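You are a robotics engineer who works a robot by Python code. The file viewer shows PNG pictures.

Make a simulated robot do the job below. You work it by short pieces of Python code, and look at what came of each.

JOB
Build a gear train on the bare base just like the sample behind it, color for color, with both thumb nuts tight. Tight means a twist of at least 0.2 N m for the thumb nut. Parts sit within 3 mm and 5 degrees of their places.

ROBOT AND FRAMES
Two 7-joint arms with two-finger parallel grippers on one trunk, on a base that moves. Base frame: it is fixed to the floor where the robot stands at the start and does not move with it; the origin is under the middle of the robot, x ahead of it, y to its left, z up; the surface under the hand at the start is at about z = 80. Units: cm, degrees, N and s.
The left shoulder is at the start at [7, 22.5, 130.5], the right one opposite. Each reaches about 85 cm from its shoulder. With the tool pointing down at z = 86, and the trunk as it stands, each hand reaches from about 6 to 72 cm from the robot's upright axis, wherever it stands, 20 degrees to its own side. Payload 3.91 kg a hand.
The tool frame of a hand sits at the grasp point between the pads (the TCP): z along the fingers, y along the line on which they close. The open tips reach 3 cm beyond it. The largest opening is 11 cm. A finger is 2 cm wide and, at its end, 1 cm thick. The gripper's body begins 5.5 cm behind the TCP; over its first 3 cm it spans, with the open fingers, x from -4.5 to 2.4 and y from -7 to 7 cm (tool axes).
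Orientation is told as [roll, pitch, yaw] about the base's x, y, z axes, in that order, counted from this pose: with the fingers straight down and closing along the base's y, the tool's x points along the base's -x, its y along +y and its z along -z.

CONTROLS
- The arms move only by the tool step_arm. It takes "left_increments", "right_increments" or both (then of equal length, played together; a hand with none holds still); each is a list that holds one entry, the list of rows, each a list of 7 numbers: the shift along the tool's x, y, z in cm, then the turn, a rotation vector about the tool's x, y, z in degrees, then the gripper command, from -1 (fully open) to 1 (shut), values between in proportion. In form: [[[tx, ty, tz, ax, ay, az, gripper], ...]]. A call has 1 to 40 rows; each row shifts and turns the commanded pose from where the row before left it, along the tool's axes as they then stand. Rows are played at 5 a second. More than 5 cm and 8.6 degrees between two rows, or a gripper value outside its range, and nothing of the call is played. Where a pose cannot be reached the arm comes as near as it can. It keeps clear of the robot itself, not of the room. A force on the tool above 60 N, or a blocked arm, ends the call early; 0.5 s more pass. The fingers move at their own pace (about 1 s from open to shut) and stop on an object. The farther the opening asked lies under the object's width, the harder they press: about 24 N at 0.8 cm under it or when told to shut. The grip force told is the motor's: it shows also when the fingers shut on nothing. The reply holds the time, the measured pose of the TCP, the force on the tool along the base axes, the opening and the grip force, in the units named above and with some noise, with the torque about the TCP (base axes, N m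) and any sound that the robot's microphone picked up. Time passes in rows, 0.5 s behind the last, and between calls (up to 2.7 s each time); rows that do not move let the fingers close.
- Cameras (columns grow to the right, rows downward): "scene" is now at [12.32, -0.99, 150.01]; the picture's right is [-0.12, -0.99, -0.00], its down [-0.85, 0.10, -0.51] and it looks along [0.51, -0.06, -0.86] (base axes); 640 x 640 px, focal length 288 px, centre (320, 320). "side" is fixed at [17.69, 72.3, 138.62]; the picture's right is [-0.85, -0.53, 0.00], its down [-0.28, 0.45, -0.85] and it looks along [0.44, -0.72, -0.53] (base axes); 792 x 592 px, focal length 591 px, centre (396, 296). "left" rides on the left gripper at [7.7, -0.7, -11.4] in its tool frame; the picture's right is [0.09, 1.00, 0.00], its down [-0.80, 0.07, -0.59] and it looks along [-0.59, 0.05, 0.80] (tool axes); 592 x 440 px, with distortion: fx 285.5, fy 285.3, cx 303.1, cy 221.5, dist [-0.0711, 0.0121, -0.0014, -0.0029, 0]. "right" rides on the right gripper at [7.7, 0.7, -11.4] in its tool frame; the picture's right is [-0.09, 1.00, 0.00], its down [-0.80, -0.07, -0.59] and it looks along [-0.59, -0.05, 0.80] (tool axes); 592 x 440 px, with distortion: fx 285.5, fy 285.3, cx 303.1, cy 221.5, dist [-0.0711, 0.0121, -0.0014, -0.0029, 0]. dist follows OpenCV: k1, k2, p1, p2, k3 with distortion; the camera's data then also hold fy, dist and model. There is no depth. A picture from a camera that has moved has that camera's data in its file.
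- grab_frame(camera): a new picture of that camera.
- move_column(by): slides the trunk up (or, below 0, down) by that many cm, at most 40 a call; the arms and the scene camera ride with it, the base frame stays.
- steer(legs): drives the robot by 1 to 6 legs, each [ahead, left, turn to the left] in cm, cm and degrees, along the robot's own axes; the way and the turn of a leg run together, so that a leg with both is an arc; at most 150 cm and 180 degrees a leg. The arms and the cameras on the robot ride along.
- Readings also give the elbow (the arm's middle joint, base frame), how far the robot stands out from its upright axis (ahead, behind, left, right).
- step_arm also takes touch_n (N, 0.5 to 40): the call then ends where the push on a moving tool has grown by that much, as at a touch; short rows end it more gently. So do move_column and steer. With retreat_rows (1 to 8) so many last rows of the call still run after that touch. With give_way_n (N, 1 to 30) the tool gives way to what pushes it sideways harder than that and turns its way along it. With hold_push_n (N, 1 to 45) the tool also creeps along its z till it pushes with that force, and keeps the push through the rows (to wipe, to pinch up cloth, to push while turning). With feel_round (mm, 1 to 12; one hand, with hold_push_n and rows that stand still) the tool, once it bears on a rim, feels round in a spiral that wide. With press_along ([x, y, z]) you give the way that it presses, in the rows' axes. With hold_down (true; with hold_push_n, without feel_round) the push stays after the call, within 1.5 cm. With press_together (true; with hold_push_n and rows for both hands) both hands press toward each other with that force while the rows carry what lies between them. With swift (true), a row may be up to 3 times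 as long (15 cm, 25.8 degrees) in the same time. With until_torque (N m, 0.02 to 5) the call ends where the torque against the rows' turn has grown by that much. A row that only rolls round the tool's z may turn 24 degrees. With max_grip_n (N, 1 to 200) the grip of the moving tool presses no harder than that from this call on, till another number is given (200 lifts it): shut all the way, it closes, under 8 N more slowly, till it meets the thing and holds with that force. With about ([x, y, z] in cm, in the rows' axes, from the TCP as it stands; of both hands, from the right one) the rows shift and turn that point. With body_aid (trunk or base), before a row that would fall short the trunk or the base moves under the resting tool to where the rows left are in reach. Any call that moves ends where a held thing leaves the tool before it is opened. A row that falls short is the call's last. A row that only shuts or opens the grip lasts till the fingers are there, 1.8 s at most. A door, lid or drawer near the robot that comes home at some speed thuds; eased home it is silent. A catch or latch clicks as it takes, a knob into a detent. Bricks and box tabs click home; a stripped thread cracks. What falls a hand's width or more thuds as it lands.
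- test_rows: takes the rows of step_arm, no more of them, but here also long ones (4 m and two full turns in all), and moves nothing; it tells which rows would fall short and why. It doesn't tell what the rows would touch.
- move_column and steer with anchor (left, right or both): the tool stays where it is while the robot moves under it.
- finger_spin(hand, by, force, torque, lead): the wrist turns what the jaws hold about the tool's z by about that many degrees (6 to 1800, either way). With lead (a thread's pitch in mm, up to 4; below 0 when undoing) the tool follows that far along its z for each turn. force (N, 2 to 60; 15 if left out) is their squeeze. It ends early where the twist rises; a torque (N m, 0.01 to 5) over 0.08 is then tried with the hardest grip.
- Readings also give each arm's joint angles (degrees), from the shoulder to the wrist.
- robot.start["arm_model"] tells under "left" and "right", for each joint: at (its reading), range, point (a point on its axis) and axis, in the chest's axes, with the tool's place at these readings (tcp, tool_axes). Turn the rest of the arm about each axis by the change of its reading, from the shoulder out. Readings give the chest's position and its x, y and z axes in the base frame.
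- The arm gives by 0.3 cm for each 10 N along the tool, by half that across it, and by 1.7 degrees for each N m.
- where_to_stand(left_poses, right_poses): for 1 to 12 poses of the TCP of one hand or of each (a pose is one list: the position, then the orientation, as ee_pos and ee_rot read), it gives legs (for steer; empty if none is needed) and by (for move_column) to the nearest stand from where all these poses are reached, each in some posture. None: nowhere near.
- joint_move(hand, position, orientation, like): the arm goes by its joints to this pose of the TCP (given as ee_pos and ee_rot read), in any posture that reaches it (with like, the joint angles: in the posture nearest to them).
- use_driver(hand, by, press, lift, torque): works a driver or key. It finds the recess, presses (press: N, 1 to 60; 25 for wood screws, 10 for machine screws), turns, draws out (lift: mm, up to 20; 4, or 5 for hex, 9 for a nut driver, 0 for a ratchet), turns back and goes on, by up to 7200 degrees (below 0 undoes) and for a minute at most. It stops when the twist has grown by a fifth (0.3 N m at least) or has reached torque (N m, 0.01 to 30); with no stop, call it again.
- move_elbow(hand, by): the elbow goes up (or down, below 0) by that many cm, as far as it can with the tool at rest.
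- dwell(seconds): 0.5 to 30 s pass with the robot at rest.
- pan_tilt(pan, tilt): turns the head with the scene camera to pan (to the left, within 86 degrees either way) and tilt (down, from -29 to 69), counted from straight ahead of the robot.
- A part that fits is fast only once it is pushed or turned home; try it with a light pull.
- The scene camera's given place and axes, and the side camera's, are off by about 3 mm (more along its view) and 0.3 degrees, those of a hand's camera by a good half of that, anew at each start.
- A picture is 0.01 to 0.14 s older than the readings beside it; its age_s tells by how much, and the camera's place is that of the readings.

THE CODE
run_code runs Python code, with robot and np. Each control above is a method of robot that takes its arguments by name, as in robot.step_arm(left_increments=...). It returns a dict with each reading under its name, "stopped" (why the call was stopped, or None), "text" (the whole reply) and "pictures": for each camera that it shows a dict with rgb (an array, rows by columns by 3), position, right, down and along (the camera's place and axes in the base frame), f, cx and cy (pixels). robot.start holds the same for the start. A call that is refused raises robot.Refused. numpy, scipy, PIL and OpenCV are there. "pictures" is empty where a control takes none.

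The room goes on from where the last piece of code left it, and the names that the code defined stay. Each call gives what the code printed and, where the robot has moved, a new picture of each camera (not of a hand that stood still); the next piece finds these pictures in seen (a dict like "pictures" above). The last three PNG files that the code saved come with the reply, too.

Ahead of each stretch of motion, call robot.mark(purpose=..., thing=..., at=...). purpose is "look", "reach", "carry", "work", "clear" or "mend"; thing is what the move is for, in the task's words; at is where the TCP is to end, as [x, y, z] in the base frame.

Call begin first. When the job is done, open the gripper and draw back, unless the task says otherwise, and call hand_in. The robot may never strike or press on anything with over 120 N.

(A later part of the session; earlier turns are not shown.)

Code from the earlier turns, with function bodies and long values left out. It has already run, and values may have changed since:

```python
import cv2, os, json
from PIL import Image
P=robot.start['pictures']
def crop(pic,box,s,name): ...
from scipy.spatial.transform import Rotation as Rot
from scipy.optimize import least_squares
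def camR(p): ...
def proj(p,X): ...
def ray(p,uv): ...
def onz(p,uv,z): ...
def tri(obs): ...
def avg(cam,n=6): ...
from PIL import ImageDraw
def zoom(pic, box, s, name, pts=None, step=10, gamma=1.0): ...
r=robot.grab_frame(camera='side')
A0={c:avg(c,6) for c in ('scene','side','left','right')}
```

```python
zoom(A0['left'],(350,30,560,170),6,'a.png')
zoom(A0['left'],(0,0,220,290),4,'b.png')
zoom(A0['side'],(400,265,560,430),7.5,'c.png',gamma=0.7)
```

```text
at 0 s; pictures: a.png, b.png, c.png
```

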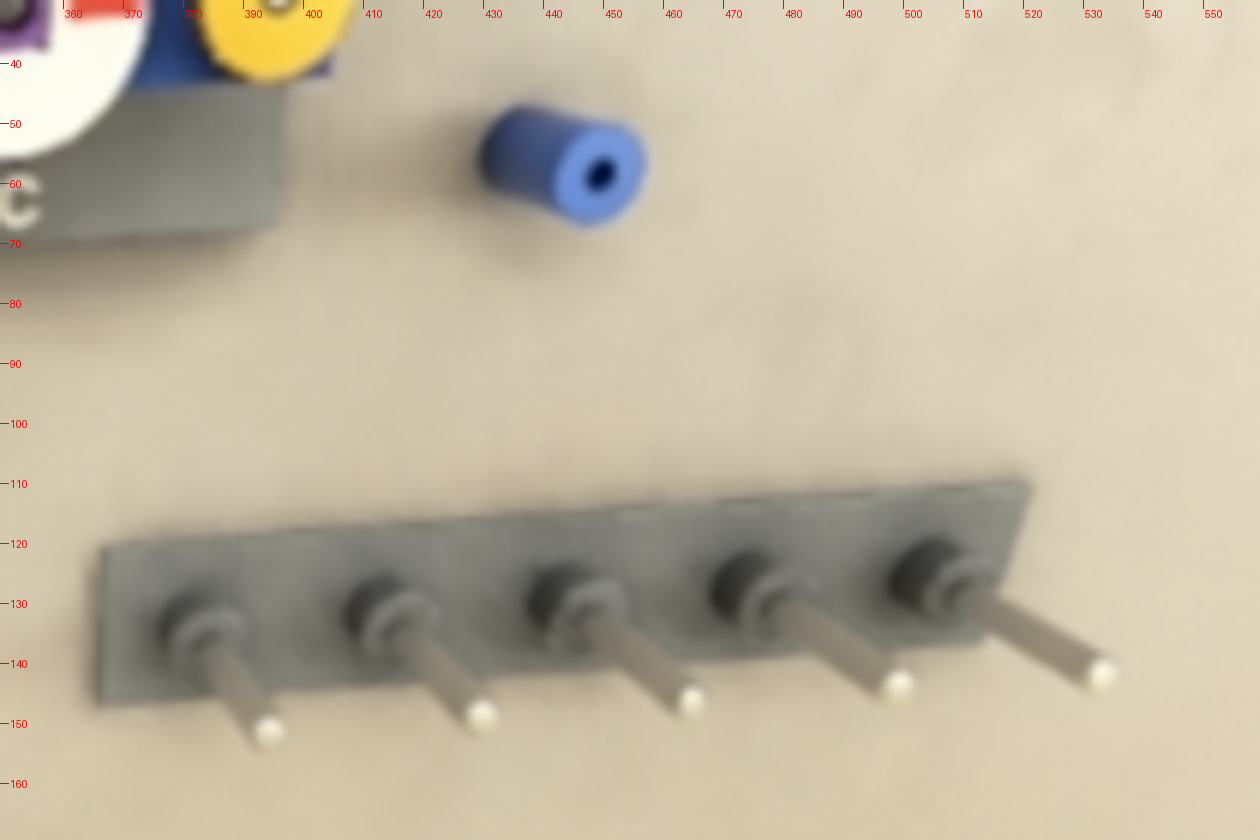

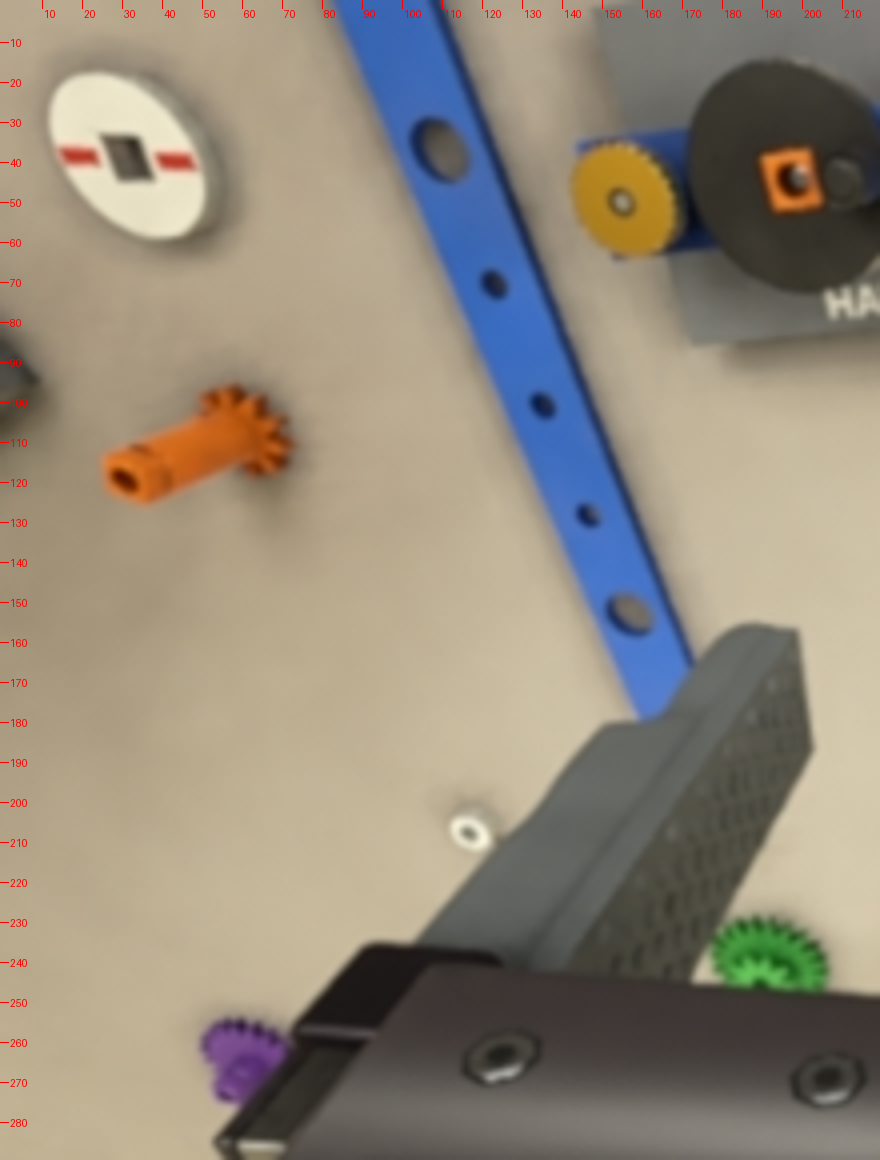

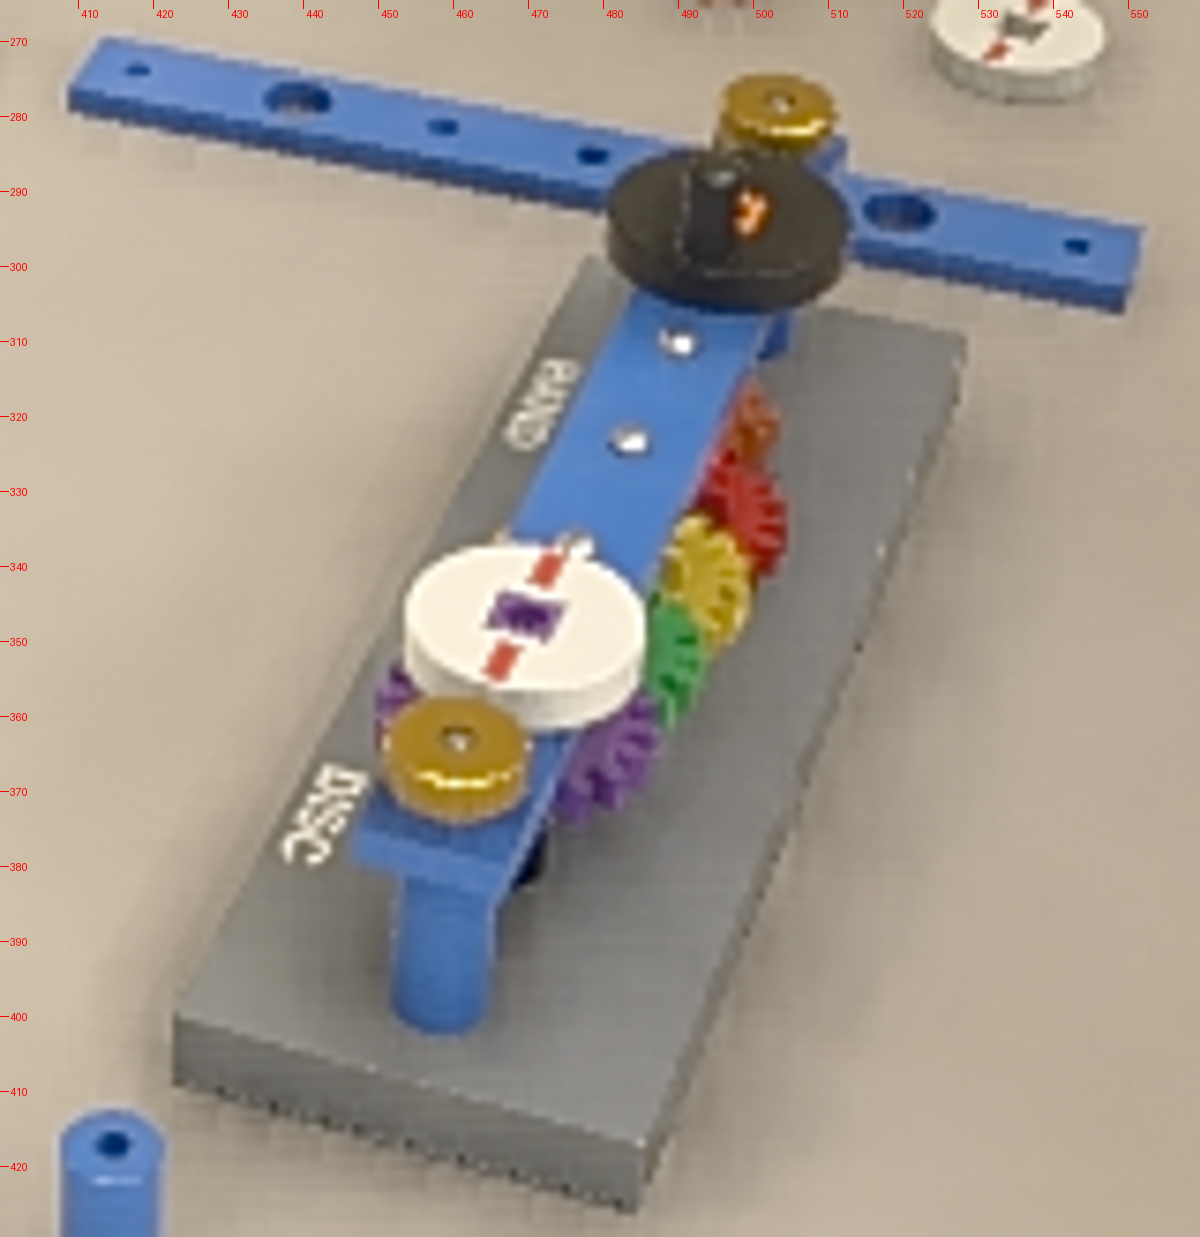

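```python
O={'side':dict(h5=(520.06,198.9),h4=(522.7,205.6),h3=(525.5,212.4),h2=(528.2,219.7),h1=(531.3,227.4),sHt=(538.2,209.5),postR=(582.9,237.8),black=(593.2,200.7),orange=(497.4,234.7),disc=(535.6,268.05),
 purple=(392.2,194),yellow=(381.1,229.6),green=(356.1,256.1),white=(415.4,244.6),gray=(389.4,263.8),b0=(417.8,273.7),b1=(439.1,277.7),b2=(458.6,281.4),b3=(478.4,285.2),b5=(519.4,292.9),b6=(543,297.2),
 SnH=(503.4,278.1),SnD=(460.6,363),Sdisc=(469.4,346.6),Sa2=(490,310),Sa3=(483.4,323),postL=(414.6,417),a1=(365.5,353.1),a2=(351.7,372.5),a3=(336.7,393.7),a4=(320.3,417.1),a5=(301.9,442.9),red=(245.7,384.1)),
'scene':dict(green=(326.6,248.1),yellow=(363.7,239.8),purple=(404.8,218.9),white=(366.4,262.1),gray=(331.7,264.9),b0=(338.4,281.2),b1=(343.3,292.3),b2=(348,302.5),b3=(353,313.2),b4=(357.9,324.5),b5=(363.1,336.1),b6=(369.1,350.1),
 orange=(394.4,294),disc=(398.2,330),postR=(449.5,338.3),black=(521.9,318.3),h1=(443.9,302.9),h2=(452.6,296.1),h3=(460.8,289.4),SnH=(331.9,324.9),sHt=(441.7,297.8),
 a1=(223.7,308.4),a2=(205.9,312.8),a3=(187.9,317.1),a4=(169.7,321.7),a5=(151.3,326.4),red=(199.05,279.9),postL=(205.7,352.4),SnD=(234.6,349.9),Sdisc=(253.05,345.9),Sa4=(269.3,343.3),Sa3=(284.6,339.3),Sa2=(299.9,335.5),Sor=(315.05,329.9)),
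'right':dict(postR=(283.4,132.3),black=(135.1,171.7),disc=(365.9,155.6),orange=(370.3,222.6),h1=(271.7,203.9),h2=(253.4,215.6),h3=(236.4,226.4),h4=(220.3,236.4),h5=(205.1,246.2),sHt=(292.6,213.9),b6=(432.6,117),b5=(433.4,145.9),b4=(433.9,169.2),SnH=(523.4,166.6),Sor=(555.75,158.6),Sa2=(580.75,148.9)),
'left':dict(disc=(31,39),orange=(30.25,119.5),b5=(109.5,36.75),b4=(123,70.5),b3=(135.25,100.75),b2=(146.5,128.25),b1=(157,152.75),white=(116.75,207.75),SnH=(155,50),Sor=(197.5,44.5),postL=(449.7,58.5),a1=(394.3,151.3),a2=(429.8,148.7),a3=(464.7,146.3),a4=(499.2,143.5),a5=(533,141.8),Sa2=(237,40),Sa3=(274.25,36.25),Sa4=(312,33),Sdisc=(351.25,30.25),SnD=(396,28))}
names=sorted({n for c in O for n in O[c]})
cams=list(O)
def adj(p,d):
    q=dict(p); R=camR(p)@Rot.from_rotvec(np.radians(d[3:6])).as_matrix().T
    q['right'],q['down'],q['along']=R; q['position']=p['position']+d[:3]; return q
X0=np.array([tri([(A0[c],O[c][n]) for c in cams if n in O[c]])[0] for n in names])
def res(x):
    X=x[24:].reshape(-1,3); r=[]
    for i,c in enumerate(cams):
        q=adj(A0[c],x[6*i:6*i+6])
        ns=list(O[c]); r+=list(((proj(q,X[[names.index(n) for n in ns]])-np.array([O[c][n] for n in ns]))/0.35).ravel())
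        s=1 if c in('side','scene') else .55
        r+=list(x[6*i:6*i+3]/(.3*s))+list(x[6*i+3:6*i+6]/(.3*s))
    g=lambda L:X[[names.index(n) for n in L],2]
    for L in (['h1','h2','h3','h4','h5'],['b%d'%i for i in range(7)],['a%d'%i for i in range(1,6)],['red','green','yellow'],['postL','postR'],['SnH','SnD']):
        r+=list((g(L)-g(L).mean())/0.02)
    return np.array(r)
s=least_squares(res,np.r_[np.zeros(24),X0.ravel()],loss='soft_l1')
print(np.std(s.fun)); print(s.x[:24].reshape(4,6))
W=dict(zip(names,s.x[24:].reshape(-1,3)))
C0={c:adj(A0[c],s.x[6*i:6*i+6]) for i,c in enumerate(cams)}
for n in names: print(n,W[n])
zoom(A0['side'],(455,475,525,540),14,'a.png',gamma=0.5)
zoom(A0['scene'],(160,390,210,435),18,'b.png',gamma=0.5)
```

```text
0.35455356739139404
[[ 0.08  0.12 -0.19  0.43  0.17  0.03]
 [ 0.26 -0.18 -0.09  0.15  0.34 -0.11]
 [-0.09 -0.01  0.12 -0.07 -0.04  0.16]
 [-0.01  0.03 -0.02  0.15 -0.02 -0.03]]
Sa2 [45.49  0.04 86.98]
Sa3 [44.87  3.79 86.98]
Sa4 [44.24  7.54 87.11]
Sdisc [43.61 11.29 87.91]
SnD [42.93 15.53 88.21]
SnH [46.83 -7.99 88.21]
Sor [46.12 -3.76 87.91]
a1 [55.87 19.11 86.93]
a2 [55.08 23.56 86.94]
a3 [54.29 27.98 86.93]
a4 [53.46 32.42 86.93]
a5 [52.7  36.88 86.93]
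b0 [ 65.79 -12.95  80.67]
b1 [ 61.53 -13.75  80.67]
b2 [ 57.82 -14.52  80.67]
b3 [ 54.08 -15.26  80.67]
b4 [ 50.34 -15.99  80.66]
b5 [ 46.58 -16.72  80.66]
b6 [ 42.38 -17.54  80.67]
black [ 45.86 -59.87  82.86]
disc [ 47.25 -26.56  80.89]
gray [ 71.38 -11.61  81.86]
green [ 78.83 -11.04  81.64]
h1 [ 53.75 -41.21  81.82]
h2 [ 55.72 -44.51  81.82]
h3 [ 57.66 -47.75  81.82]
h4 [ 59.58 -51.03  81.82]
h5 [ 61.55 -54.32  81.82]
orange [ 55.65 -26.46  85.92]
postL [45.14 23.76 84.04]
postR [ 41.79 -37.71  84.03]
purple [ 87.82 -38.92  82.83]
red [70.51 28.62 81.63]
sHt [ 51.66 -37.51  87.97]
white [ 72.03 -22.78  80.88]
yellow [ 81.04 -23.58  81.63]
at 0 s; pictures: a.png, b.png
```

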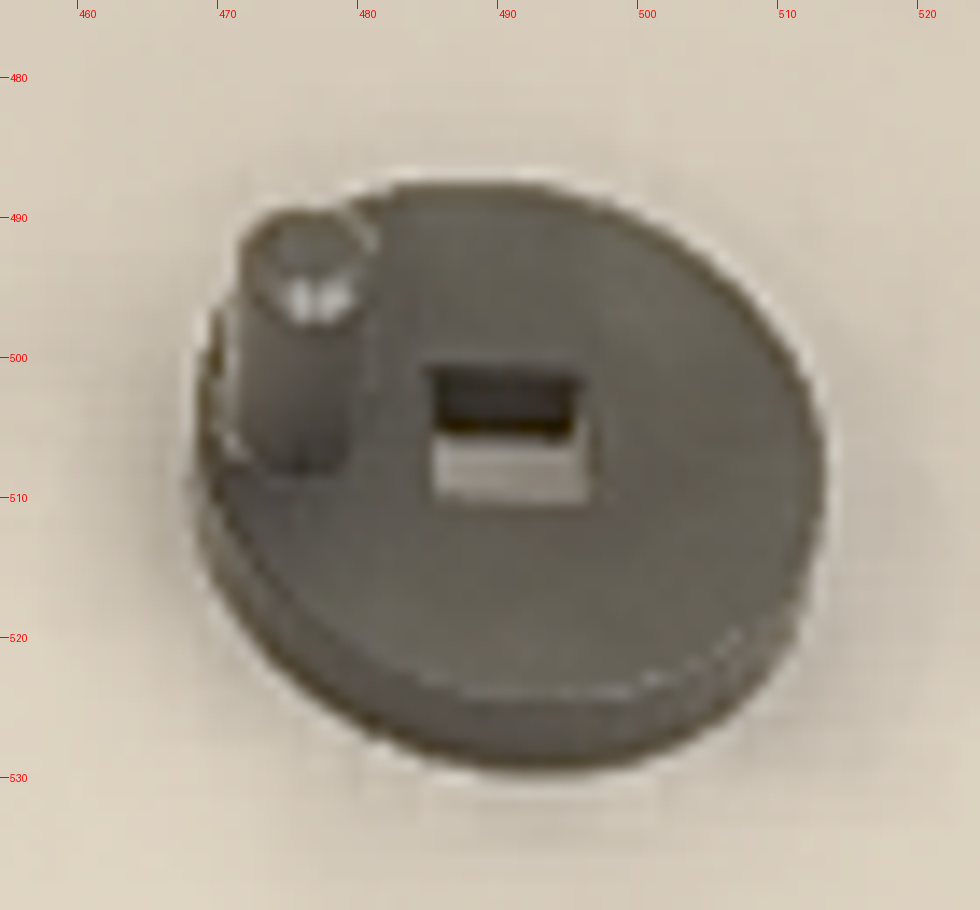

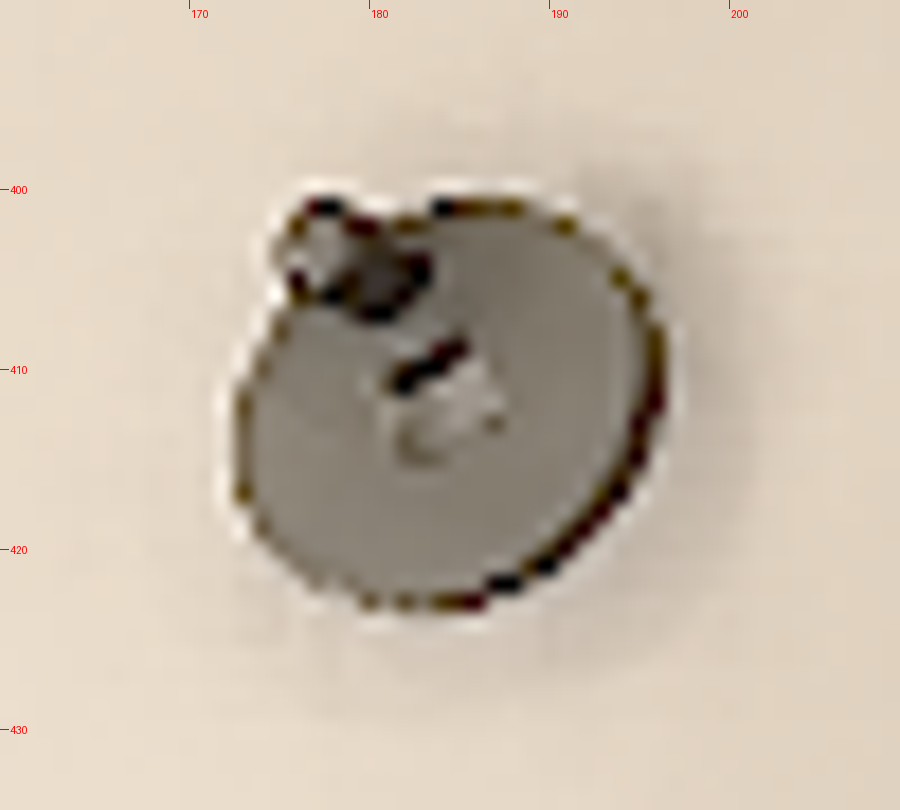

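```python
S,SC=C0['side'],C0['scene']
print('edge',onz(SC,[(28,498),(200,447),(400,385),(584,326)],80.05))
print('edge side',onz(S,[(553,590),(590,380),(626,190)],80.05))
print('wall',onz(S,[(0,492),(200,322),(395,158)],80.05), onz(SC,[(68,270),(320,214),(466,185)],80.05))
print('nuts',onz(S,[(254.7,285.5),(231.5,321.1)],81.8))
print('wheel',tri([(S,(490.5,505.3)),(SC,(184,411.7))]), tri([(S,(476,492.5)),(SC,(178,403.5))]))
print('wheel sq',onz(S,[(485,500.6),(496,501.4),(496.6,510.4),(485.4,509.8)],80.85))
print('sign base',onz(S,[(283.5,349.5),(352,350.5),(359,294),(298,295.5)],80.1))
print('sign top',tri([(S,(301.5,283.5)),(SC,(232,253))]))
for z in (88,90,92): print(z,onz(S,[(301.5,283.5),(317,236)],z))
print('base corners',onz(S,[(558.6,241.5),(514.2,241.5),(497.8,189.05),(534.3,189.05)],81.82))
print('studs',onz(S,[(535.05,236.2),(517.5,191.8)],81.82))
for poses in ([[87.8,-38.9,84,0,0,0],[61.5,-54.3,90,0,0,-59]],[[52.7,36.9,88,0,0,10],[61.5,-54.3,90,0,0,-59]],[[85,10,84,0,0,0],[61.5,-54.3,90,0,0,-59]]):
    print(robot.where_to_stand(right_poses=poses)['text'])
    print(robot.where_to_stand(left_poses=poses)['text'])
zoom(A0['side'],(540,330,792,592),4,'a.png',step=20,gamma=0.5)
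zoom(A0['scene'],(0,300,640,560),2,'b.png',step=40,gamma=0.5)
zoom(A0['side'],(215,272,275,335),16,'c.png')
```

```text
edge [[ 18.21  59.14  80.05]
 [ 23.89  24.68  80.05]
 [ 32.43 -23.32  80.05]
 [ 42.71 -78.16  80.05]]
edge side [[ 22.43  34.32  80.05]
 [ 28.73  -0.29  80.05]
 [ 42.21 -77.66  80.05]]
wall [[ 83.34  57.44  80.05]
 [ 89.92  19.75  80.05]
 [104.53 -67.09  80.05]] [[ 80.91  70.55  80.05]
 [ 97.13 -11.03  80.05]
 [106.75 -69.04  80.05]]
nuts [[88.06  7.97 81.8 ]
 [83.49 18.4  81.8 ]]
wheel (array([31.96, 28.78, 80.92]), [array([0.1, 0.1]), array([ 0. , -0.1])]) (array([33.54, 29.54, 82.87]), [array([0.6, 0.5]), array([ 0. , -0.4])])
wheel sq [[32.81 28.46 80.85]
 [31.67 27.88 80.85]
 [31.11 29.   80.85]
 [32.24 29.6  80.85]]
sign base [[72.63 18.15 80.1 ]
 [63.14 12.6  80.1 ]
 [71.78 -1.8  80.1 ]
 [80.99  4.47 80.1 ]]
sign top (array([69.47, 15.92, 92.45]), [array([-0.5, -0.6]), array([0.1, 0.4])])
88 [[74.29 10.55 88.  ]
 [82.74 -4.27 88.  ]]
90 [[72.05 13.01 90.  ]
 [80.16 -1.23 90.  ]]
92 [[69.81 15.46 92.  ]
 [77.59  1.81 92.  ]]
base corners [[ 46.57 -37.88  81.82]
 [ 54.38 -33.07  81.82]
 [ 68.53 -57.2   81.82]
 [ 60.87 -61.91  81.82]]
studs [[ 51.57 -37.63  81.82]
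 [ 63.74 -58.11  81.82]]
legs: [[30.0, -7.5, 0.0]]
by: -20.0
legs: [[30.0, -37.5, 0.0], [0.0, 0.0, -15.0]]
by: -10.0
legs: [[15.0, -7.5, 0.0], [0.0, 0.0, 60.0]]
by: -10.0
legs: [[22.5, -30.0, 0.0], [0.0, 0.0, -15.0]]
by: -10.0
legs: [[30.0, 7.5, 0.0], [0.0, 0.0, 15.0]]
by: -10.0
legs: [[30.0, -30.0, 0.0], [0.0, 0.0, -15.0]]
by: -10.0
at 0 s; pictures: scene, side, a.png, b.png, c.png
```

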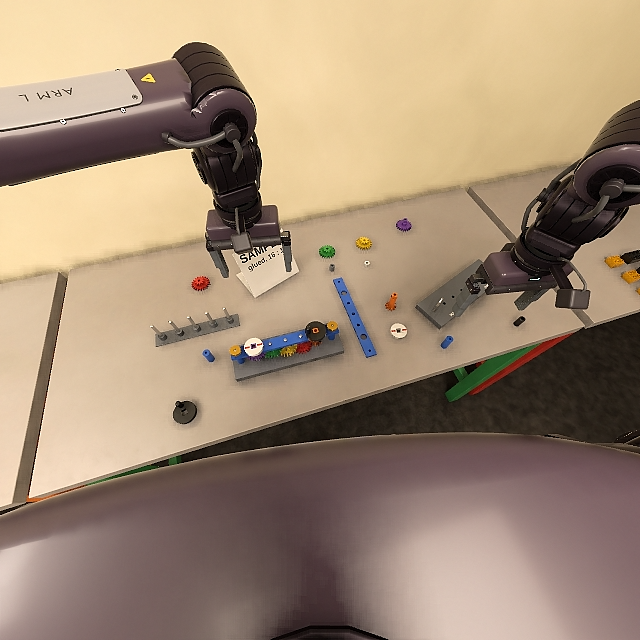

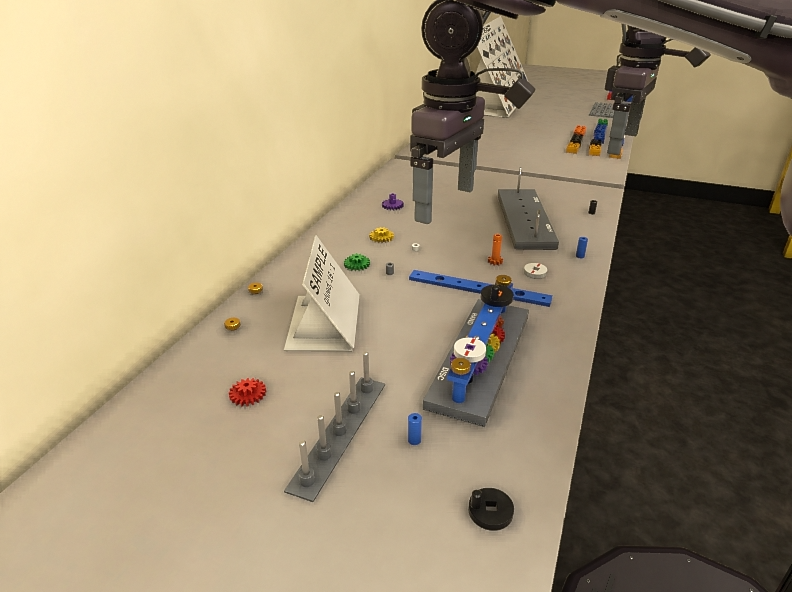

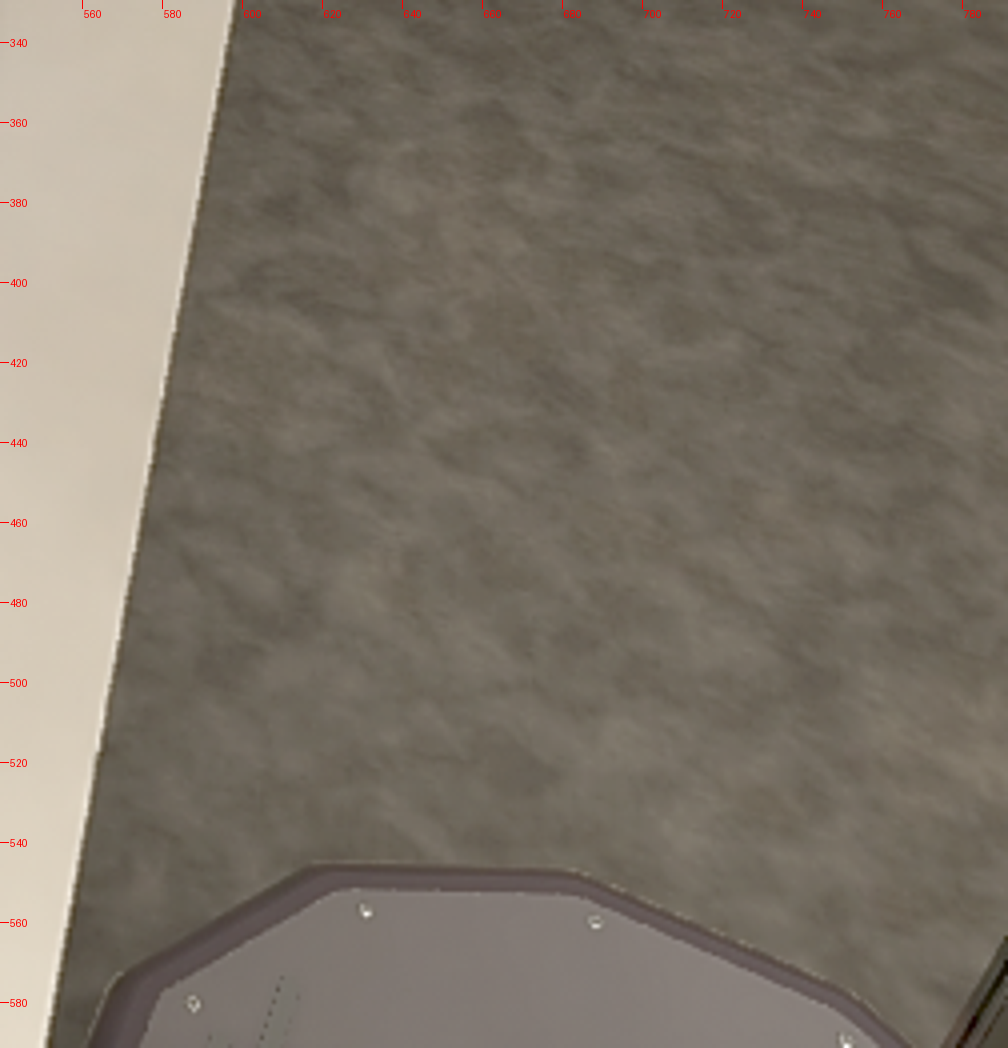

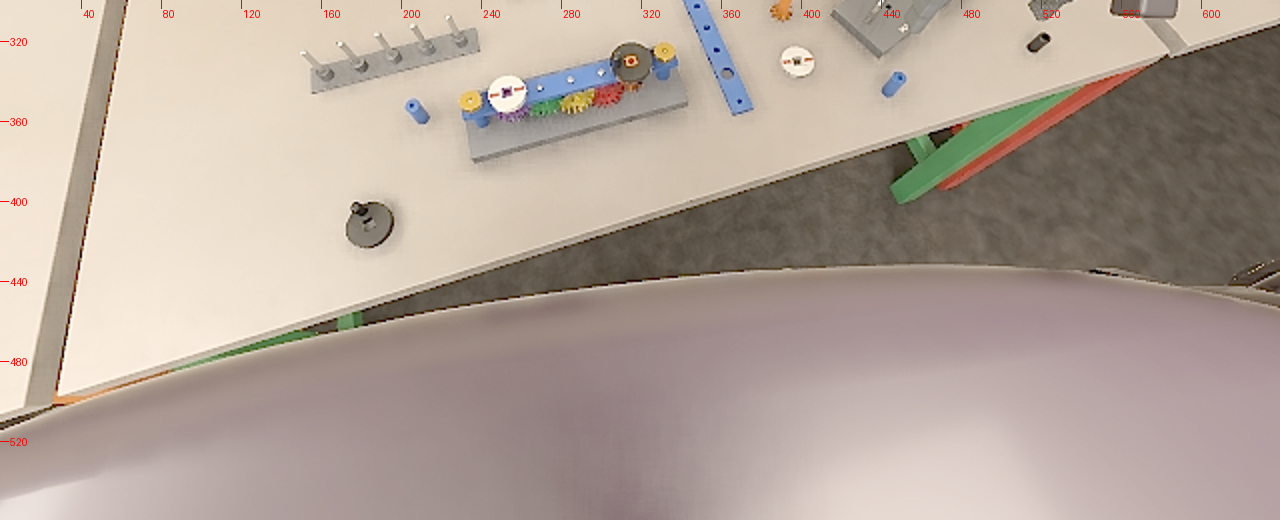

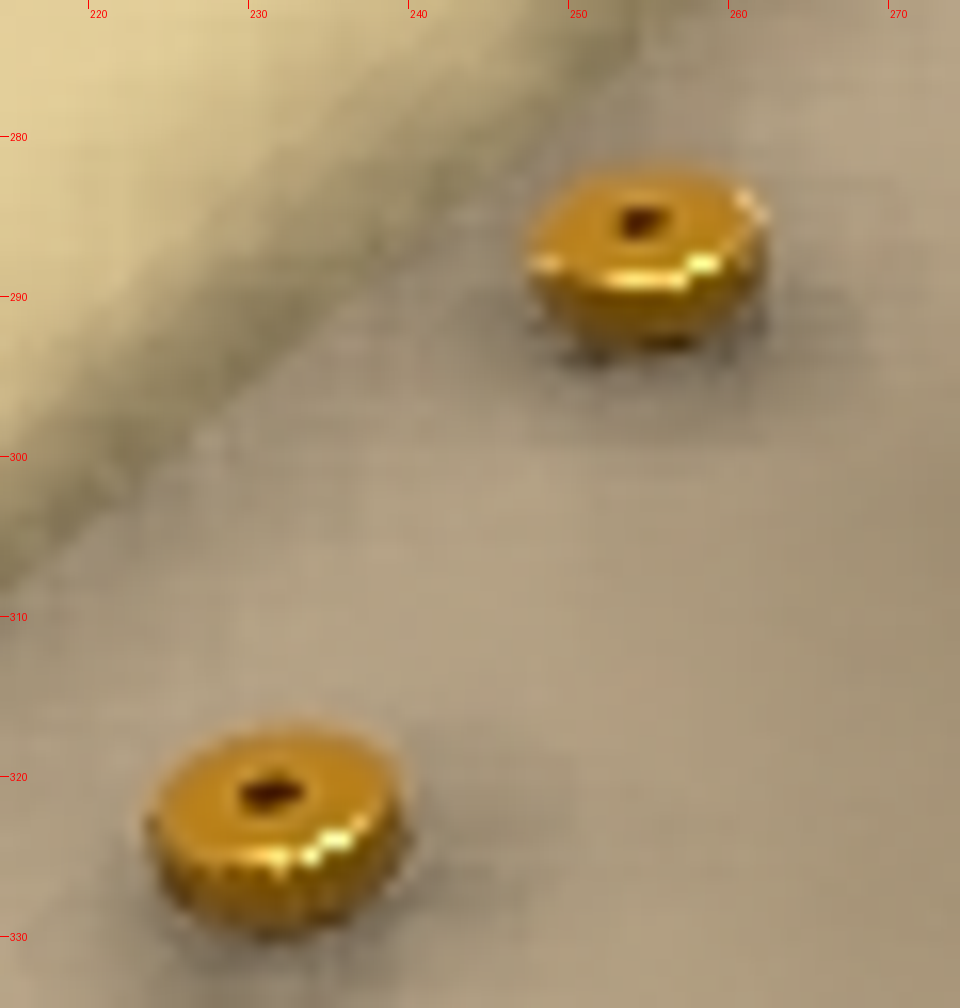

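```python
AM=robot.start['arm_model']
def fk(h,q,full=False):
    m=AM[h]; R=np.eye(3); t=np.zeros(3); pts=[];axs=[]
    for i in range(7):
        a=np.array(m['axis'][i]);a=a/np.linalg.norm(a); p=np.array(m['point'][i])
        pts.append(R@p+t); axs.append(R@a)
        Ri=Rot.from_rotvec(a*np.radians(q[i]-m['at'][i])).as_matrix()
        t=R@(p-Ri@p)+t; R=R@Ri
    P_=R@np.array(m['tcp'])+t; T=R@np.array(m['tool_axes']).T
    return (P_,T,np.array(pts),np.array(axs)) if full else (P_,T)
R0=np.diag([-1.,1,-1])
def RT(rpy): return Rot.from_euler('xyz',rpy,degrees=True).as_matrix()@R0
def RPY(R): return Rot.from_matrix(R@R0.T).as_euler('xyz',degrees=True)
def Rz(a): return Rot.from_euler('z',a,degrees=True).as_matrix()
def ik(h,P_,T,q0,it=60,margin=3):
    rg=np.array(AM[h]['range']); lo,hi=rg[:,0]+margin,rg[:,1]-margin; q=np.clip(np.array(q0,float),lo,hi)
    for k in range(it):
        p,R,pts,ax=fk(h,q,True)
        e=np.r_[P_-p,20*Rot.from_matrix(T@R.T).as_rotvec()]
        if np.linalg.norm(e)<0.03: break
        J=np.r_[np.cross(ax,p-pts).T,20*ax.T]
        dq=J.T@np.linalg.solve(J@J.T+2*np.eye(6),e)
        blk=((q<=lo)&(dq<0))|((q>=hi)&(dq>0))
        if blk.any():
            J[:,blk]=0; dq=J.T@np.linalg.solve(J@J.T+2*np.eye(6),e)
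        dq=np.degrees(dq); dq*=min(1,20/np.abs(dq).max())
        q=np.clip(q+dq,lo,hi)
    return q,np.linalg.norm(e)
rng=np.random.default_rng(0)
def reach(h,st,pos,yaw,n=4,rpy=None):
    x,y,hd,z=st; Pc=Rz(-hd)@(np.array(pos)-[x,y,z])-[0.6,0,0]; T=Rz(-hd)@RT([0,0,yaw] if rpy is None else rpy)
    rg=np.array(AM[h]['range']); best=(None,99)
    for i in range(n):
        q0=AM[h]['at'] if i==0 else rng.uniform(rg[:,0],rg[:,1])
        q,e=ik(h,Pc,T,q0)
        if e<best[1]: best=(q,e)
        if e<0.05: break
    return best
W['nut1']=np.array([88.06,7.97,81.8]);W['nut2']=np.array([83.49,18.4,81.8]);W['wheel']=np.array([31.96,28.78,80.92])
W['sH']=np.array([51.6,-37.55,81.82]);W['sD']=np.array([63.74,-58.0,81.82])
T_={'a1':(89,10),'a5':(89,10),'red':(84,10),'nut1':(84,10),'nut2':(84,10),'wheel':(84,60),'postL':(86,10),'green':(84,-10),'yellow':(84,-20),'purple':(84,-30),'white':(83.2,-20),'gray':(84,-10),'orange':(86,-59),'disc':(83.2,-59),'postR':(86,-59),'black':(85,-59),'b3':(83.2,11),'sH':(86,-59),'h5':(85,-59),'sD':(86,-59)}
import time
for st in [(22.5,-30,-15,120),(22.5,-30,-15,112),(20,-30,-15,115),(20,-28,-25,115),(20,-28,-5,115),(16,-28,-20,112)]:
    t=time.time(); out=[]
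    for n,(z,yw) in T_.items():
        q,e=reach('left',st,[*W[n][:2],z],yw)
        q2,e2=reach('left',st,[*W[n][:2],z+10],yw)
        if max(e,e2)>0.05: out.append((n,round(e,1),round(e2,1)))
    print(st,out,round(time.time()-t,1))
print(onz(S,[(775,592),(792,563)],20),onz(S,[(617,546),(683,548),(570,573),(750,577)],20))
```

```text
(22.5, -30, -15, 120) [('red', np.float64(0.0), np.float64(1.9)), ('postL', np.float64(0.0), np.float64(0.3)), ('purple', np.float64(0.1), np.float64(0.0)), ('disc', np.float64(0.0), np.float64(2.8)), ('postR', np.float64(0.3), np.float64(1.9)), ('black', np.float64(3.0), np.float64(3.0)), ('b3', np.float64(2.0), np.float64(5.1)), ('sD', np.float64(0.9), np.float64(0.7))] 4.4
(22.5, -30, -15, 112) [('wheel', np.float64(0.0), np.float64(8.8)), ('purple', np.float64(0.0), np.float64(0.1)), ('disc', np.float64(2.2), np.float64(3.6)), ('postR', np.float64(1.7), np.float64(2.1)), ('black', np.float64(3.1), np.float64(3.4)), ('b3', np.float64(4.5), np.float64(6.0)), ('sD', np.float64(0.7), np.float64(0.9))] 3.9
(20, -30, -15, 115) [('a5', np.float64(5.0), np.float64(0.0)), ('wheel', np.float64(0.0), np.float64(5.3)), ('postL', np.float64(7.7), np.float64(9.3)), ('purple', np.float64(0.0), np.float64(1.2)), ('disc', np.float64(0.0), np.float64(2.5)), ('postR', np.float64(0.1), np.float64(0.9)), ('black', np.float64(2.6), np.float64(2.4)), ('b3', np.float64(3.0), np.float64(5.0)), ('sD', np.float64(1.0), np.float64(1.1))] 4.3
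code7:27: RuntimeWarning: divide by zero encountered in scalar divide
  dq=np.degrees(dq); dq*=min(1,20/np.abs(dq).max())
(20, -28, -25, 115) [('a5', np.float64(0.0), np.float64(8.2)), ('nut1', np.float64(0.0), np.float64(0.3)), ('postL', np.float64(10.5), np.float64(7.5)), ('gray', np.float64(0.0), np.float64(0.1)), ('disc', np.float64(1.2), np.float64(4.0)), ('postR', np.float64(1.7), np.float64(2.7)), ('black', np.float64(0.2), np.float64(0.0)), ('b3', np.float64(3.7), np.float64(6.3))] 2.7
(20, -28, -5, 115) [('wheel', np.float64(0.0), np.float64(2.2)), ('purple', np.float64(4.1), np.float64(2.1)), ('black', np.float64(7.0), np.float64(7.4)), ('b3', np.float64(2.3), np.float64(5.6)), ('h5', np.float64(3.5), np.float64(3.5)), ('sD', np.float64(6.1), np.float64(6.0))] 3.3
(16, -28, -20, 112) [('nut1', np.float64(0.0), np.float64(1.0)), ('disc', np.float64(0.0), np.float64(0.4)), ('black', np.float64(1.2), np.float64(1.2)), ('b3', np.float64(3.6), np.float64(5.5)), ('sD', np.float64(1.0), np.float64(1.3))] 3.2
[[-12.23 -28.73  20.  ]
 [-14.93 -38.1   20.  ]] [[ 18.5  -22.31  20.  ]
 [  5.88 -29.52  20.  ]
 [ 25.4  -10.46  20.  ]
 [ -7.48 -29.7   20.  ]]
at 0 s; pictures: none, as the robot has not moved
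```

```python
def rodr(a,th):
    K=np.array([[0,-a[2],a[1]],[a[2],0,-a[0]],[-a[1],a[0],0]])
    return np.eye(3)+np.sin(th)[:,None,None]*K+(1-np.cos(th))[:,None,None]*(K@K)
def fkv(h,Q):
    m=AM[h];N=len(Q);R=np.tile(np.eye(3),(N,1,1));t=np.zeros((N,3));pts=[];axs=[]
    for i in range(7):
        a=np.array(m['axis'][i]);a=a/np.linalg.norm(a);p=np.array(m['point'][i])
        pts.append(R@p+t);axs.append(R@a)
        Ri=rodr(a,np.radians(Q[:,i]-m['at'][i])); t=np.einsum('nij,nj->ni',R,p-Ri@p)+t; R=R@Ri
    return R@np.array(m['tcp'])+t,R@np.array(m['tool_axes']).T,np.stack(pts,1),np.stack(axs,1)
def ikv(h,Pt,Tt,Q,it=50,margin=3):
    rg=np.array(AM[h]['range']);lo,hi=rg[:,0]+margin,rg[:,1]-margin;Q=np.clip(Q,lo,hi)
    for k in range(it):
        p,R,pts,ax=fkv(h,Q)
        e=np.c_[Pt-p,20*Rot.from_matrix(Tt@R.transpose(0,2,1)).as_rotvec()]
        J=np.concatenate([np.cross(ax,p[:,None]-pts),20*ax],2).transpose(0,2,1)
        for rep in range(2):
            dq=np.einsum('nij,ni->nj',J,np.linalg.solve(J@J.transpose(0,2,1)+2*np.eye(6),e[...,None])[...,0])
            blk=((Q<=lo)&(dq<0))|((Q>=hi)&(dq>0)); J=J*(~blk)[:,None,:]
        dq=np.degrees(dq);dq*=np.minimum(1,20/(1e-9+np.abs(dq).max(1)))[:,None]
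        Q=np.clip(Q+dq,lo,hi)
    return Q,np.linalg.norm(e,axis=1),pts[:,3]
# reach map, tool down, any yaw (joint 7 absorbs it), elbow out/up
def rmap(h,z,margin=4):
    xs=np.arange(-10,76,5);ys=np.arange(90,-50,-5)*(1 if h=='left' else -1)
    G=np.array([(x,y,z) for x in xs[::-1] for y in ys],float); ok=np.zeros(len(G),bool)
    sg=1 if h=='left' else -1
    for seed in ([106,21,-102,88,-83,15,0],[60,60,-60,60,-70,0,0],[90,0,-90,40,-80,0,0],[90,0,-20,30,-20,60,0],[90,0,-20,30,-20,-60,0],[-24,111,22,124,-75,14,0]):
      for yw in (0,120,-120):
        i=np.where(~ok)[0]
        Q,e,el=ikv(h,G[i],np.tile(RT([0,0,yw]),(len(i),1,1)),np.tile(np.array(seed,float),(len(i),1)),margin=margin)
        ok[i[e<0.1]]=True
    M=ok.reshape(len(xs),len(ys))
    print('z',z,'y from',ys[0],'to',ys[-1])
    print('    '+''.join('%4d'%y for y in ys))
    for x,row in zip(xs[::-1],M): print('%3d '%x+''.join('   #' if o else '   .' for o in row))
for z in (-45,-35,-25): rmap('left',z)
```

```text
z -45 y from 90 to -45
      90  85  80  75  70  65  60  55  50  45  40  35  30  25  20  15  10   5   0  -5 -10 -15 -20 -25 -30 -35 -40 -45
 75    .   .   .   .   .   .   .   .   .   .   .   .   .   .   .   .   .   .   .   .   .   .   .   .   .   .   .   .
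 70    .   .   .   .   .   .   .   .   .   .   .   .   .   .   .   .   .   .   .   .   .   .   .   .   .   .   .   .
 65    .   .   .   .   .   .   .   .   .   .   .   #   #   #   #   #   #   .   .   .   .   .   .   .   .   .   .   .
 60    .   .   .   .   .   .   .   .   #   #   #   #   #   #   #   #   #   #   #   .   .   .   .   .   .   .   .   .
 55    .   .   .   .   .   .   .   #   #   #   #   #   #   #   #   #   #   #   #   #   .   .   .   .   .   .   .   .
 50    .   .   .   .   .   #   #   #   #   #   #   #   #   #   #   #   #   #   #   #   #   .   .   .   .   .   .   .
 45    .   .   .   .   .   #   #   #   #   #   #   #   #   #   #   #   #   #   #   #   #   .   .   .   .   .   .   .
 40    .   .   .   .   #   #   #   #   #   #   #   #   #   #   #   #   #   #   #   #   #   #   .   .   .   .   .   .
 35    .   .   .   #   #   #   #   #   #   #   #   #   #   #   #   #   #   #   #   #   #   #   .   .   .   .   .   .
 30    .   .   .   #   #   #   #   #   #   #   #   #   #   #   #   #   #   #   #   #   #   #   #   .   .   .   .   .
 25    .   .   #   #   #   #   #   #   #   #   #   #   #   #   #   #   #   #   #   #   #   #   #   .   .   .   .   .
 20    .   .   #   #   #   #   #   #   #   #   #   #   #   #   #   #   #   #   #   #   #   #   #   .   .   .   .   .
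 15    .   .   #   #   #   #   #   #   #   #   #   #   #   #   #   #   #   #   #   #   #   #   #   .   .   .   .   .
 10    .   .   #   #   #   #   #   #   #   #   #   #   #   .   #   #   #   #   #   #   #   #   #   #   .   .   .   .
  5    .   .   #   #   #   #   #   #   #   #   #   #   #   .   .   #   #   #   #   #   #   #   #   #   .   .   .   .
  0    .   .   #   #   #   #   #   #   #   #   #   #   #   #   #   #   #   #   #   #   #   #   #   .   .   .   .   .
 -5    .   .   #   #   #   #   #   #   #   #   #   #   #   #   #   #   #   #   #   #   #   #   #   .   .   .   .   .
-10    .   .   #   #   #   #   #   #   #   #   #   #   #   #   #   #   #   #   #   #   #   #   #   .   .   .   .   .
z -35 y from 90 to -45
      90  85  80  75  70  65  60  55  50  45  40  35  30  25  20  15  10   5   0  -5 -10 -15 -20 -25 -30 -35 -40 -45
 75    .   .   .   .   .   .   .   .   .   .   .   .   .   .   .   .   .   .   .   .   .   .   .   .   .   .   .   .
 70    .   .   .   .   .   .   .   .   .   .   .   .   #   #   #   #   .   .   .   .   .   .   .   .   .   .   .   .
 65    .   .   .   .   .   .   .   .   .   #   #   #   #   #   #   #   #   #   #   .   .   .   .   .   .   .   .   .
 60    .   .   .   .   .   .   .   #   #   #   #   #   #   #   #   #   #   #   #   #   .   .   .   .   .   .   .   .
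 55    .   .   .   .   .   .   #   #   #   #   #   #   #   #   #   #   #   #   #   #   .   .   .   .   .   .   .   .
 50    .   .   .   .   #   #   #   #   #   #   #   #   #   #   #   #   #   #   #   #   #   .   .   .   .   .   .   .
 45    .   .   .   .   #   #   #   #   #   #   #   #   #   #   #   #   #   #   #   #   #   #   .   .   .   .   .   .
 40    .   .   .   #   #   #   #   #   #   #   #   #   #   #   #   #   #   #   #   #   #   #   .   .   .   .   .   .
 35    .   .   #   #   #   #   #   #   #   #   #   #   #   #   #   #   #   #   #   #   #   #   .   .   .   .   .   .
 30    .   .   #   #   #   #   #   #   #   #   #   #   #   #   #   #   #   #   #   #   #   #   .   .   .   .   .   .
 25    .   .   #   #   #   #   #   #   #   #   #   #   #   .   .   #   #   #   #   #   #   #   .   .   .   .   .   .
 20    .   #   #   #   #   #   #   #   #   #   #   .   .   .   .   .   .   #   #   #   #   .   .   .   .   .   .   .
 15    .   #   #   #   #   #   #   #   #   #   .   .   .   .   .   .   .   #   #   #   .   .   .   .   .   .   .   .
 10    .   #   #   #   #   #   #   #   #   #   .   .   .   .   .   .   .   .   #   .   .   .   .   .   .   .   .   .
  5    .   #   #   #   #   #   #   #   #   #   .   .   .   .   .   .   .   .   .   .   .   .   .   .   .   .   .   .
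  0    .   #   #   #   #   #   #   #   #   #   .   .   .   .   .   .   .   .   .   .   .   .   .   .   .   .   .   .
 -5    .   #   #   #   #   #   #   #   #   #   #   .   .   .   .   .   .   .   .   .   .   .   .   .   .   .   .   .
-10    .   .   #   #   #   #   #   #   #   #   #   #   .   .   .   .   .   .   .   .   .   .   .   .   .   .   .   .
z -25 y from 90 to -45
      90  85  80  75  70  65  60  55  50  45  40  35  30  25  20  15  10   5   0  -5 -10 -15 -20 -25 -30 -35 -40 -45
 75    .   .   .   .   .   .   .   .   .   .   .   .   .   .   .   .   .   .   .   .   .   .   .   .   .   .   .   .
 70    .   .   .   .   .   .   .   .   .   .   #   #   #   #   #   #   #   #   .   .   .   .   .   .   .   .   .   .
 65    .   .   .   .   .   .   .   .   #   #   #   #   #   #   #   #   #   #   #   .   .   .   .   .   .   .   .   .
 60    .   .   .   .   .   .   #   #   #   #   #   #   #   #   #   #   #   #   #   .   .   .   .   .   .   .   .   .
 55    .   .   .   .   .   #   #   #   #   #   #   #   #   #   #   #   #   #   #   #   .   .   .   .   .   .   .   .
 50    .   .   .   .   #   #   #   #   #   #   #   #   #   #   #   #   #   #   #   #   #   .   .   .   .   .   .   .
 45    .   .   .   #   #   #   #   #   #   #   #   #   #   #   #   #   #   #   #   #   #   #   .   .   .   .   .   .
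 40    .   .   .   #   #   #   #   #   #   #   #   #   #   #   #   #   #   #   #   #   #   #   .   .   .   .   .   .
 35    .   .   #   #   #   #   #   #   #   #   #   #   #   #   #   #   #   #   #   #   #   #   .   .   .   .   .   .
 30    .   .   #   #   #   #   #   #   #   #   #   #   #   .   .   #   #   #   #   #   #   #   .   .   .   .   .   .
 25    .   #   #   #   #   #   #   #   #   #   #   .   .   .   .   .   .   #   #   #   #   #   .   .   .   .   .   .
 20    .   #   #   #   #   #   #   #   #   #   .   .   .   .   .   .   .   .   #   #   #   .   .   .   .   .   .   .
 15    .   #   #   #   #   #   #   #   #   .   .   .   .   .   .   .   .   .   .   #   #   .   .   .   .   .   .   .
 10    .   #   #   #   #   #   #   #   .   .   .   .   .   .   .   .   .   .   .   #   .   .   .   .   .   .   .   .
  5    .   #   #   #   #   #   #   .   .   .   .   .   .   .   .   .   .   .   .   .   .   .   .   .   .   .   .   .
  0    .   #   #   #   #   #   #   #   #   .   .   .   .   .   .   .   .   .   .   .   .   .   .   .   .   .   .   .
 -5    .   #   #   #   #   #   #   #   #   #   .   .   .   .   .   .   .   .   .   .   .   .   .   .   .   .   .   .
-10    .   #   #   #   #   #   #   #   #   #   .   .   .   .   .   .   .   .   .   .   .   .   .   .   .   .   .   .
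at 0 s; pictures: none, as the robot has not moved
```

```python
SEEDS=np.array([[106,21,-102,88,-83,15,0],[60,60,-60,60,-70,0,0],[90,0,-90,40,-80,0,0],[90,0,-20,30,-20,60,0],[90,0,-20,30,-20,-60,0],[-24,111,22,124,-75,14,0],[0,90,0,70,-75,0,0]],float)
SEEDS=np.concatenate([SEEDS+[0,0,0,0,0,0,a] for a in (-120,0,120)])
def reachv(h,st,poses,margin=5):
    x,y,hd,z=st; n=len(poses);k=len(SEEDS)
    Pc=np.array([Rz(-hd)@(np.array(p[:3])-[x,y,z])-[0.6,0,0] for p in poses]);T=np.array([Rz(-hd)@RT([0,0,p[3]]) for p in poses])
    Q,e,el=ikv(h,np.repeat(Pc,k,0),np.repeat(T,k,0),np.tile(SEEDS,(n,1)),margin=margin,it=40)
    return Q.reshape(n,k,7),e.reshape(n,k),el.reshape(n,k,3)
T_={'a1':(87,97,10),'a5':(87,97,10),'red':(84,92,10),'nut1':(84,98,10),'nut2':(84,98,10),'wheel':(83.2,96,60),'postL':(85,96,10),'green':(84,92,-10),'yellow':(84,92,-20),'purple':(84,92,-30),'white':(83.2,92,-20),'gray':(84,92,-10),'orange':(86,95,-59),'disc':(83.2,93,-59),'postR':(86,95,-59),'black':(85,93,-59),'b3':(83.2,93,11),'sH':(86,95,-59),'h3':(85,97,-59),'h5':(85,97,-59),'sD':(86,95,-59)}
poses=[[*W[n][:2],z,v[2]] for n,v in T_.items() for z in v[:2]]; lab=[n+s for n in T_ for s in ('_lo','_hi')]
for st in [(17,-28,-30,120),(17,-28,-30,124),(19,-30,-30,122),(19,-30,-30,126),(19,-28,-35,124),(20,-32,-25,124),(15,-30,-30,124)]:
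    Q,e,el=reachv('left',st,poses)
    print(st,[(l,round(float(x),1)) for l,x in zip(lab,e.min(1)) if x>0.1])
Q,e,el=reachv('left',(19,-30,-30,124),poses)
for l,q,ee,E in zip(lab,Q,e,el):
    if l in('a1_lo','a5_lo','h5_lo','sH_lo','nut1_lo','wheel_lo','b3_lo'):
        print(l); 
        for i in np.where(ee<0.1)[0][:21:3]: print('   ',q[i].round(),E[i].round())
print('leg',onz(SC,[(450,398)],0))
```

```text
(17, -28, -30, 120) [('disc_hi', 3.9), ('postR_lo', 0.6), ('b3_hi', 3.7)]
(17, -28, -30, 124) [('disc_hi', 2.7), ('b3_hi', 2.6)]
(19, -30, -30, 122) [('orange_hi', 1.1), ('disc_hi', 5.1), ('postR_lo', 0.4), ('postR_hi', 1.2), ('b3_hi', 4.7)]
(19, -30, -30, 126) [('disc_hi', 3.2), ('postR_hi', 0.1), ('b3_hi', 3.0)]
(19, -28, -35, 124) [('wheel_hi', 1.6), ('orange_hi', 1.2), ('disc_hi', 4.7), ('postR_hi', 0.5), ('b3_hi', 4.7)]
(20, -32, -25, 124) [('orange_hi', 0.5), ('disc_hi', 4.5), ('postR_hi', 1.0), ('b3_hi', 3.5)]
(15, -30, -30, 124) [('disc_hi', 2.6), ('postR_hi', 0.7), ('b3_hi', 1.9)]
a1_lo
    [  34.  127. -100.  107.  -26.   15.  116.] [-3. 48. 13.]
    [  80.  135. -110.  103.  -63.    1.   97.] [-13.  45.   3.]
    [ 29. 126. -99. 107. -22.  15. 118.] [-2. 48. 14.]
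a5_lo
    [  -6.   33.  111.   69.  -25. -104.  -43.] [  3.  41. -24.]
    [  -8.   32.  104.   71.    2. -103.  -64.] [  3.  40. -24.]
    [  41.  116. -123.   70.  -15.   39.  107.] [-2. 50.  8.]
    [  46.  117. -123.   70.  -20.   38.  102.] [-3. 50.  8.]
nut1_lo
    [ 55.  63. -52.  26. -78. -12.  86.] [19. 49. -8.]
    [ 53.  63. -47.  25. -79. -15.  85.] [19. 49. -8.]
    [  73.   67. -101.   37.  -68.   17.  104.] [20. 49. -4.]
wheel_lo
    [ -11.    7.  119.   93.   23. -105.  -51.] [  0.  28. -29.]
b3_lo
    [-41.   3.   5. 137.  41. -98.  -2.] [-12.  24. -24.]
    [-38. -18.  21. 138.  -3. -96.  17.] [-10.  14. -24.]
sH_lo
    [  79.   34. -104.  121.  -77.  -18.  148.] [32. 38. -5.]
    [  79.   34. -104.  121.  -77.  -18.  148.] [32. 38. -5.]
    [ -15.    8.  -26.  126.    0. -110.   -2.] [  1.  26. -29.]
    [  78.   34. -103.  121.  -78.  -18.  147.] [32. 38. -6.]
    [ -17.    3.  -22.  126.  -10. -110.    3.] [ -0.  23. -29.]
h5_lo
    [ 79.   8. -99.  72. -77.  -7. 125.] [36. 25. -6.]
    [ 78.   8. -97.  72. -78.  -8. 124.] [36. 25. -6.]
    [  19.  -18.   -9.   80.  -49. -108.   34.] [ 18.  13. -26.]
    [  87.    6. -112.   75.  -68.    3.  131.] [36. 24. -2.]
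    [ 77.   8. -95.  71. -79. -10. 123.] [36. 25. -7.]
leg [ 45.34 -72.68   0.  ]
at 0 s; pictures: none, as the robot has not moved
```

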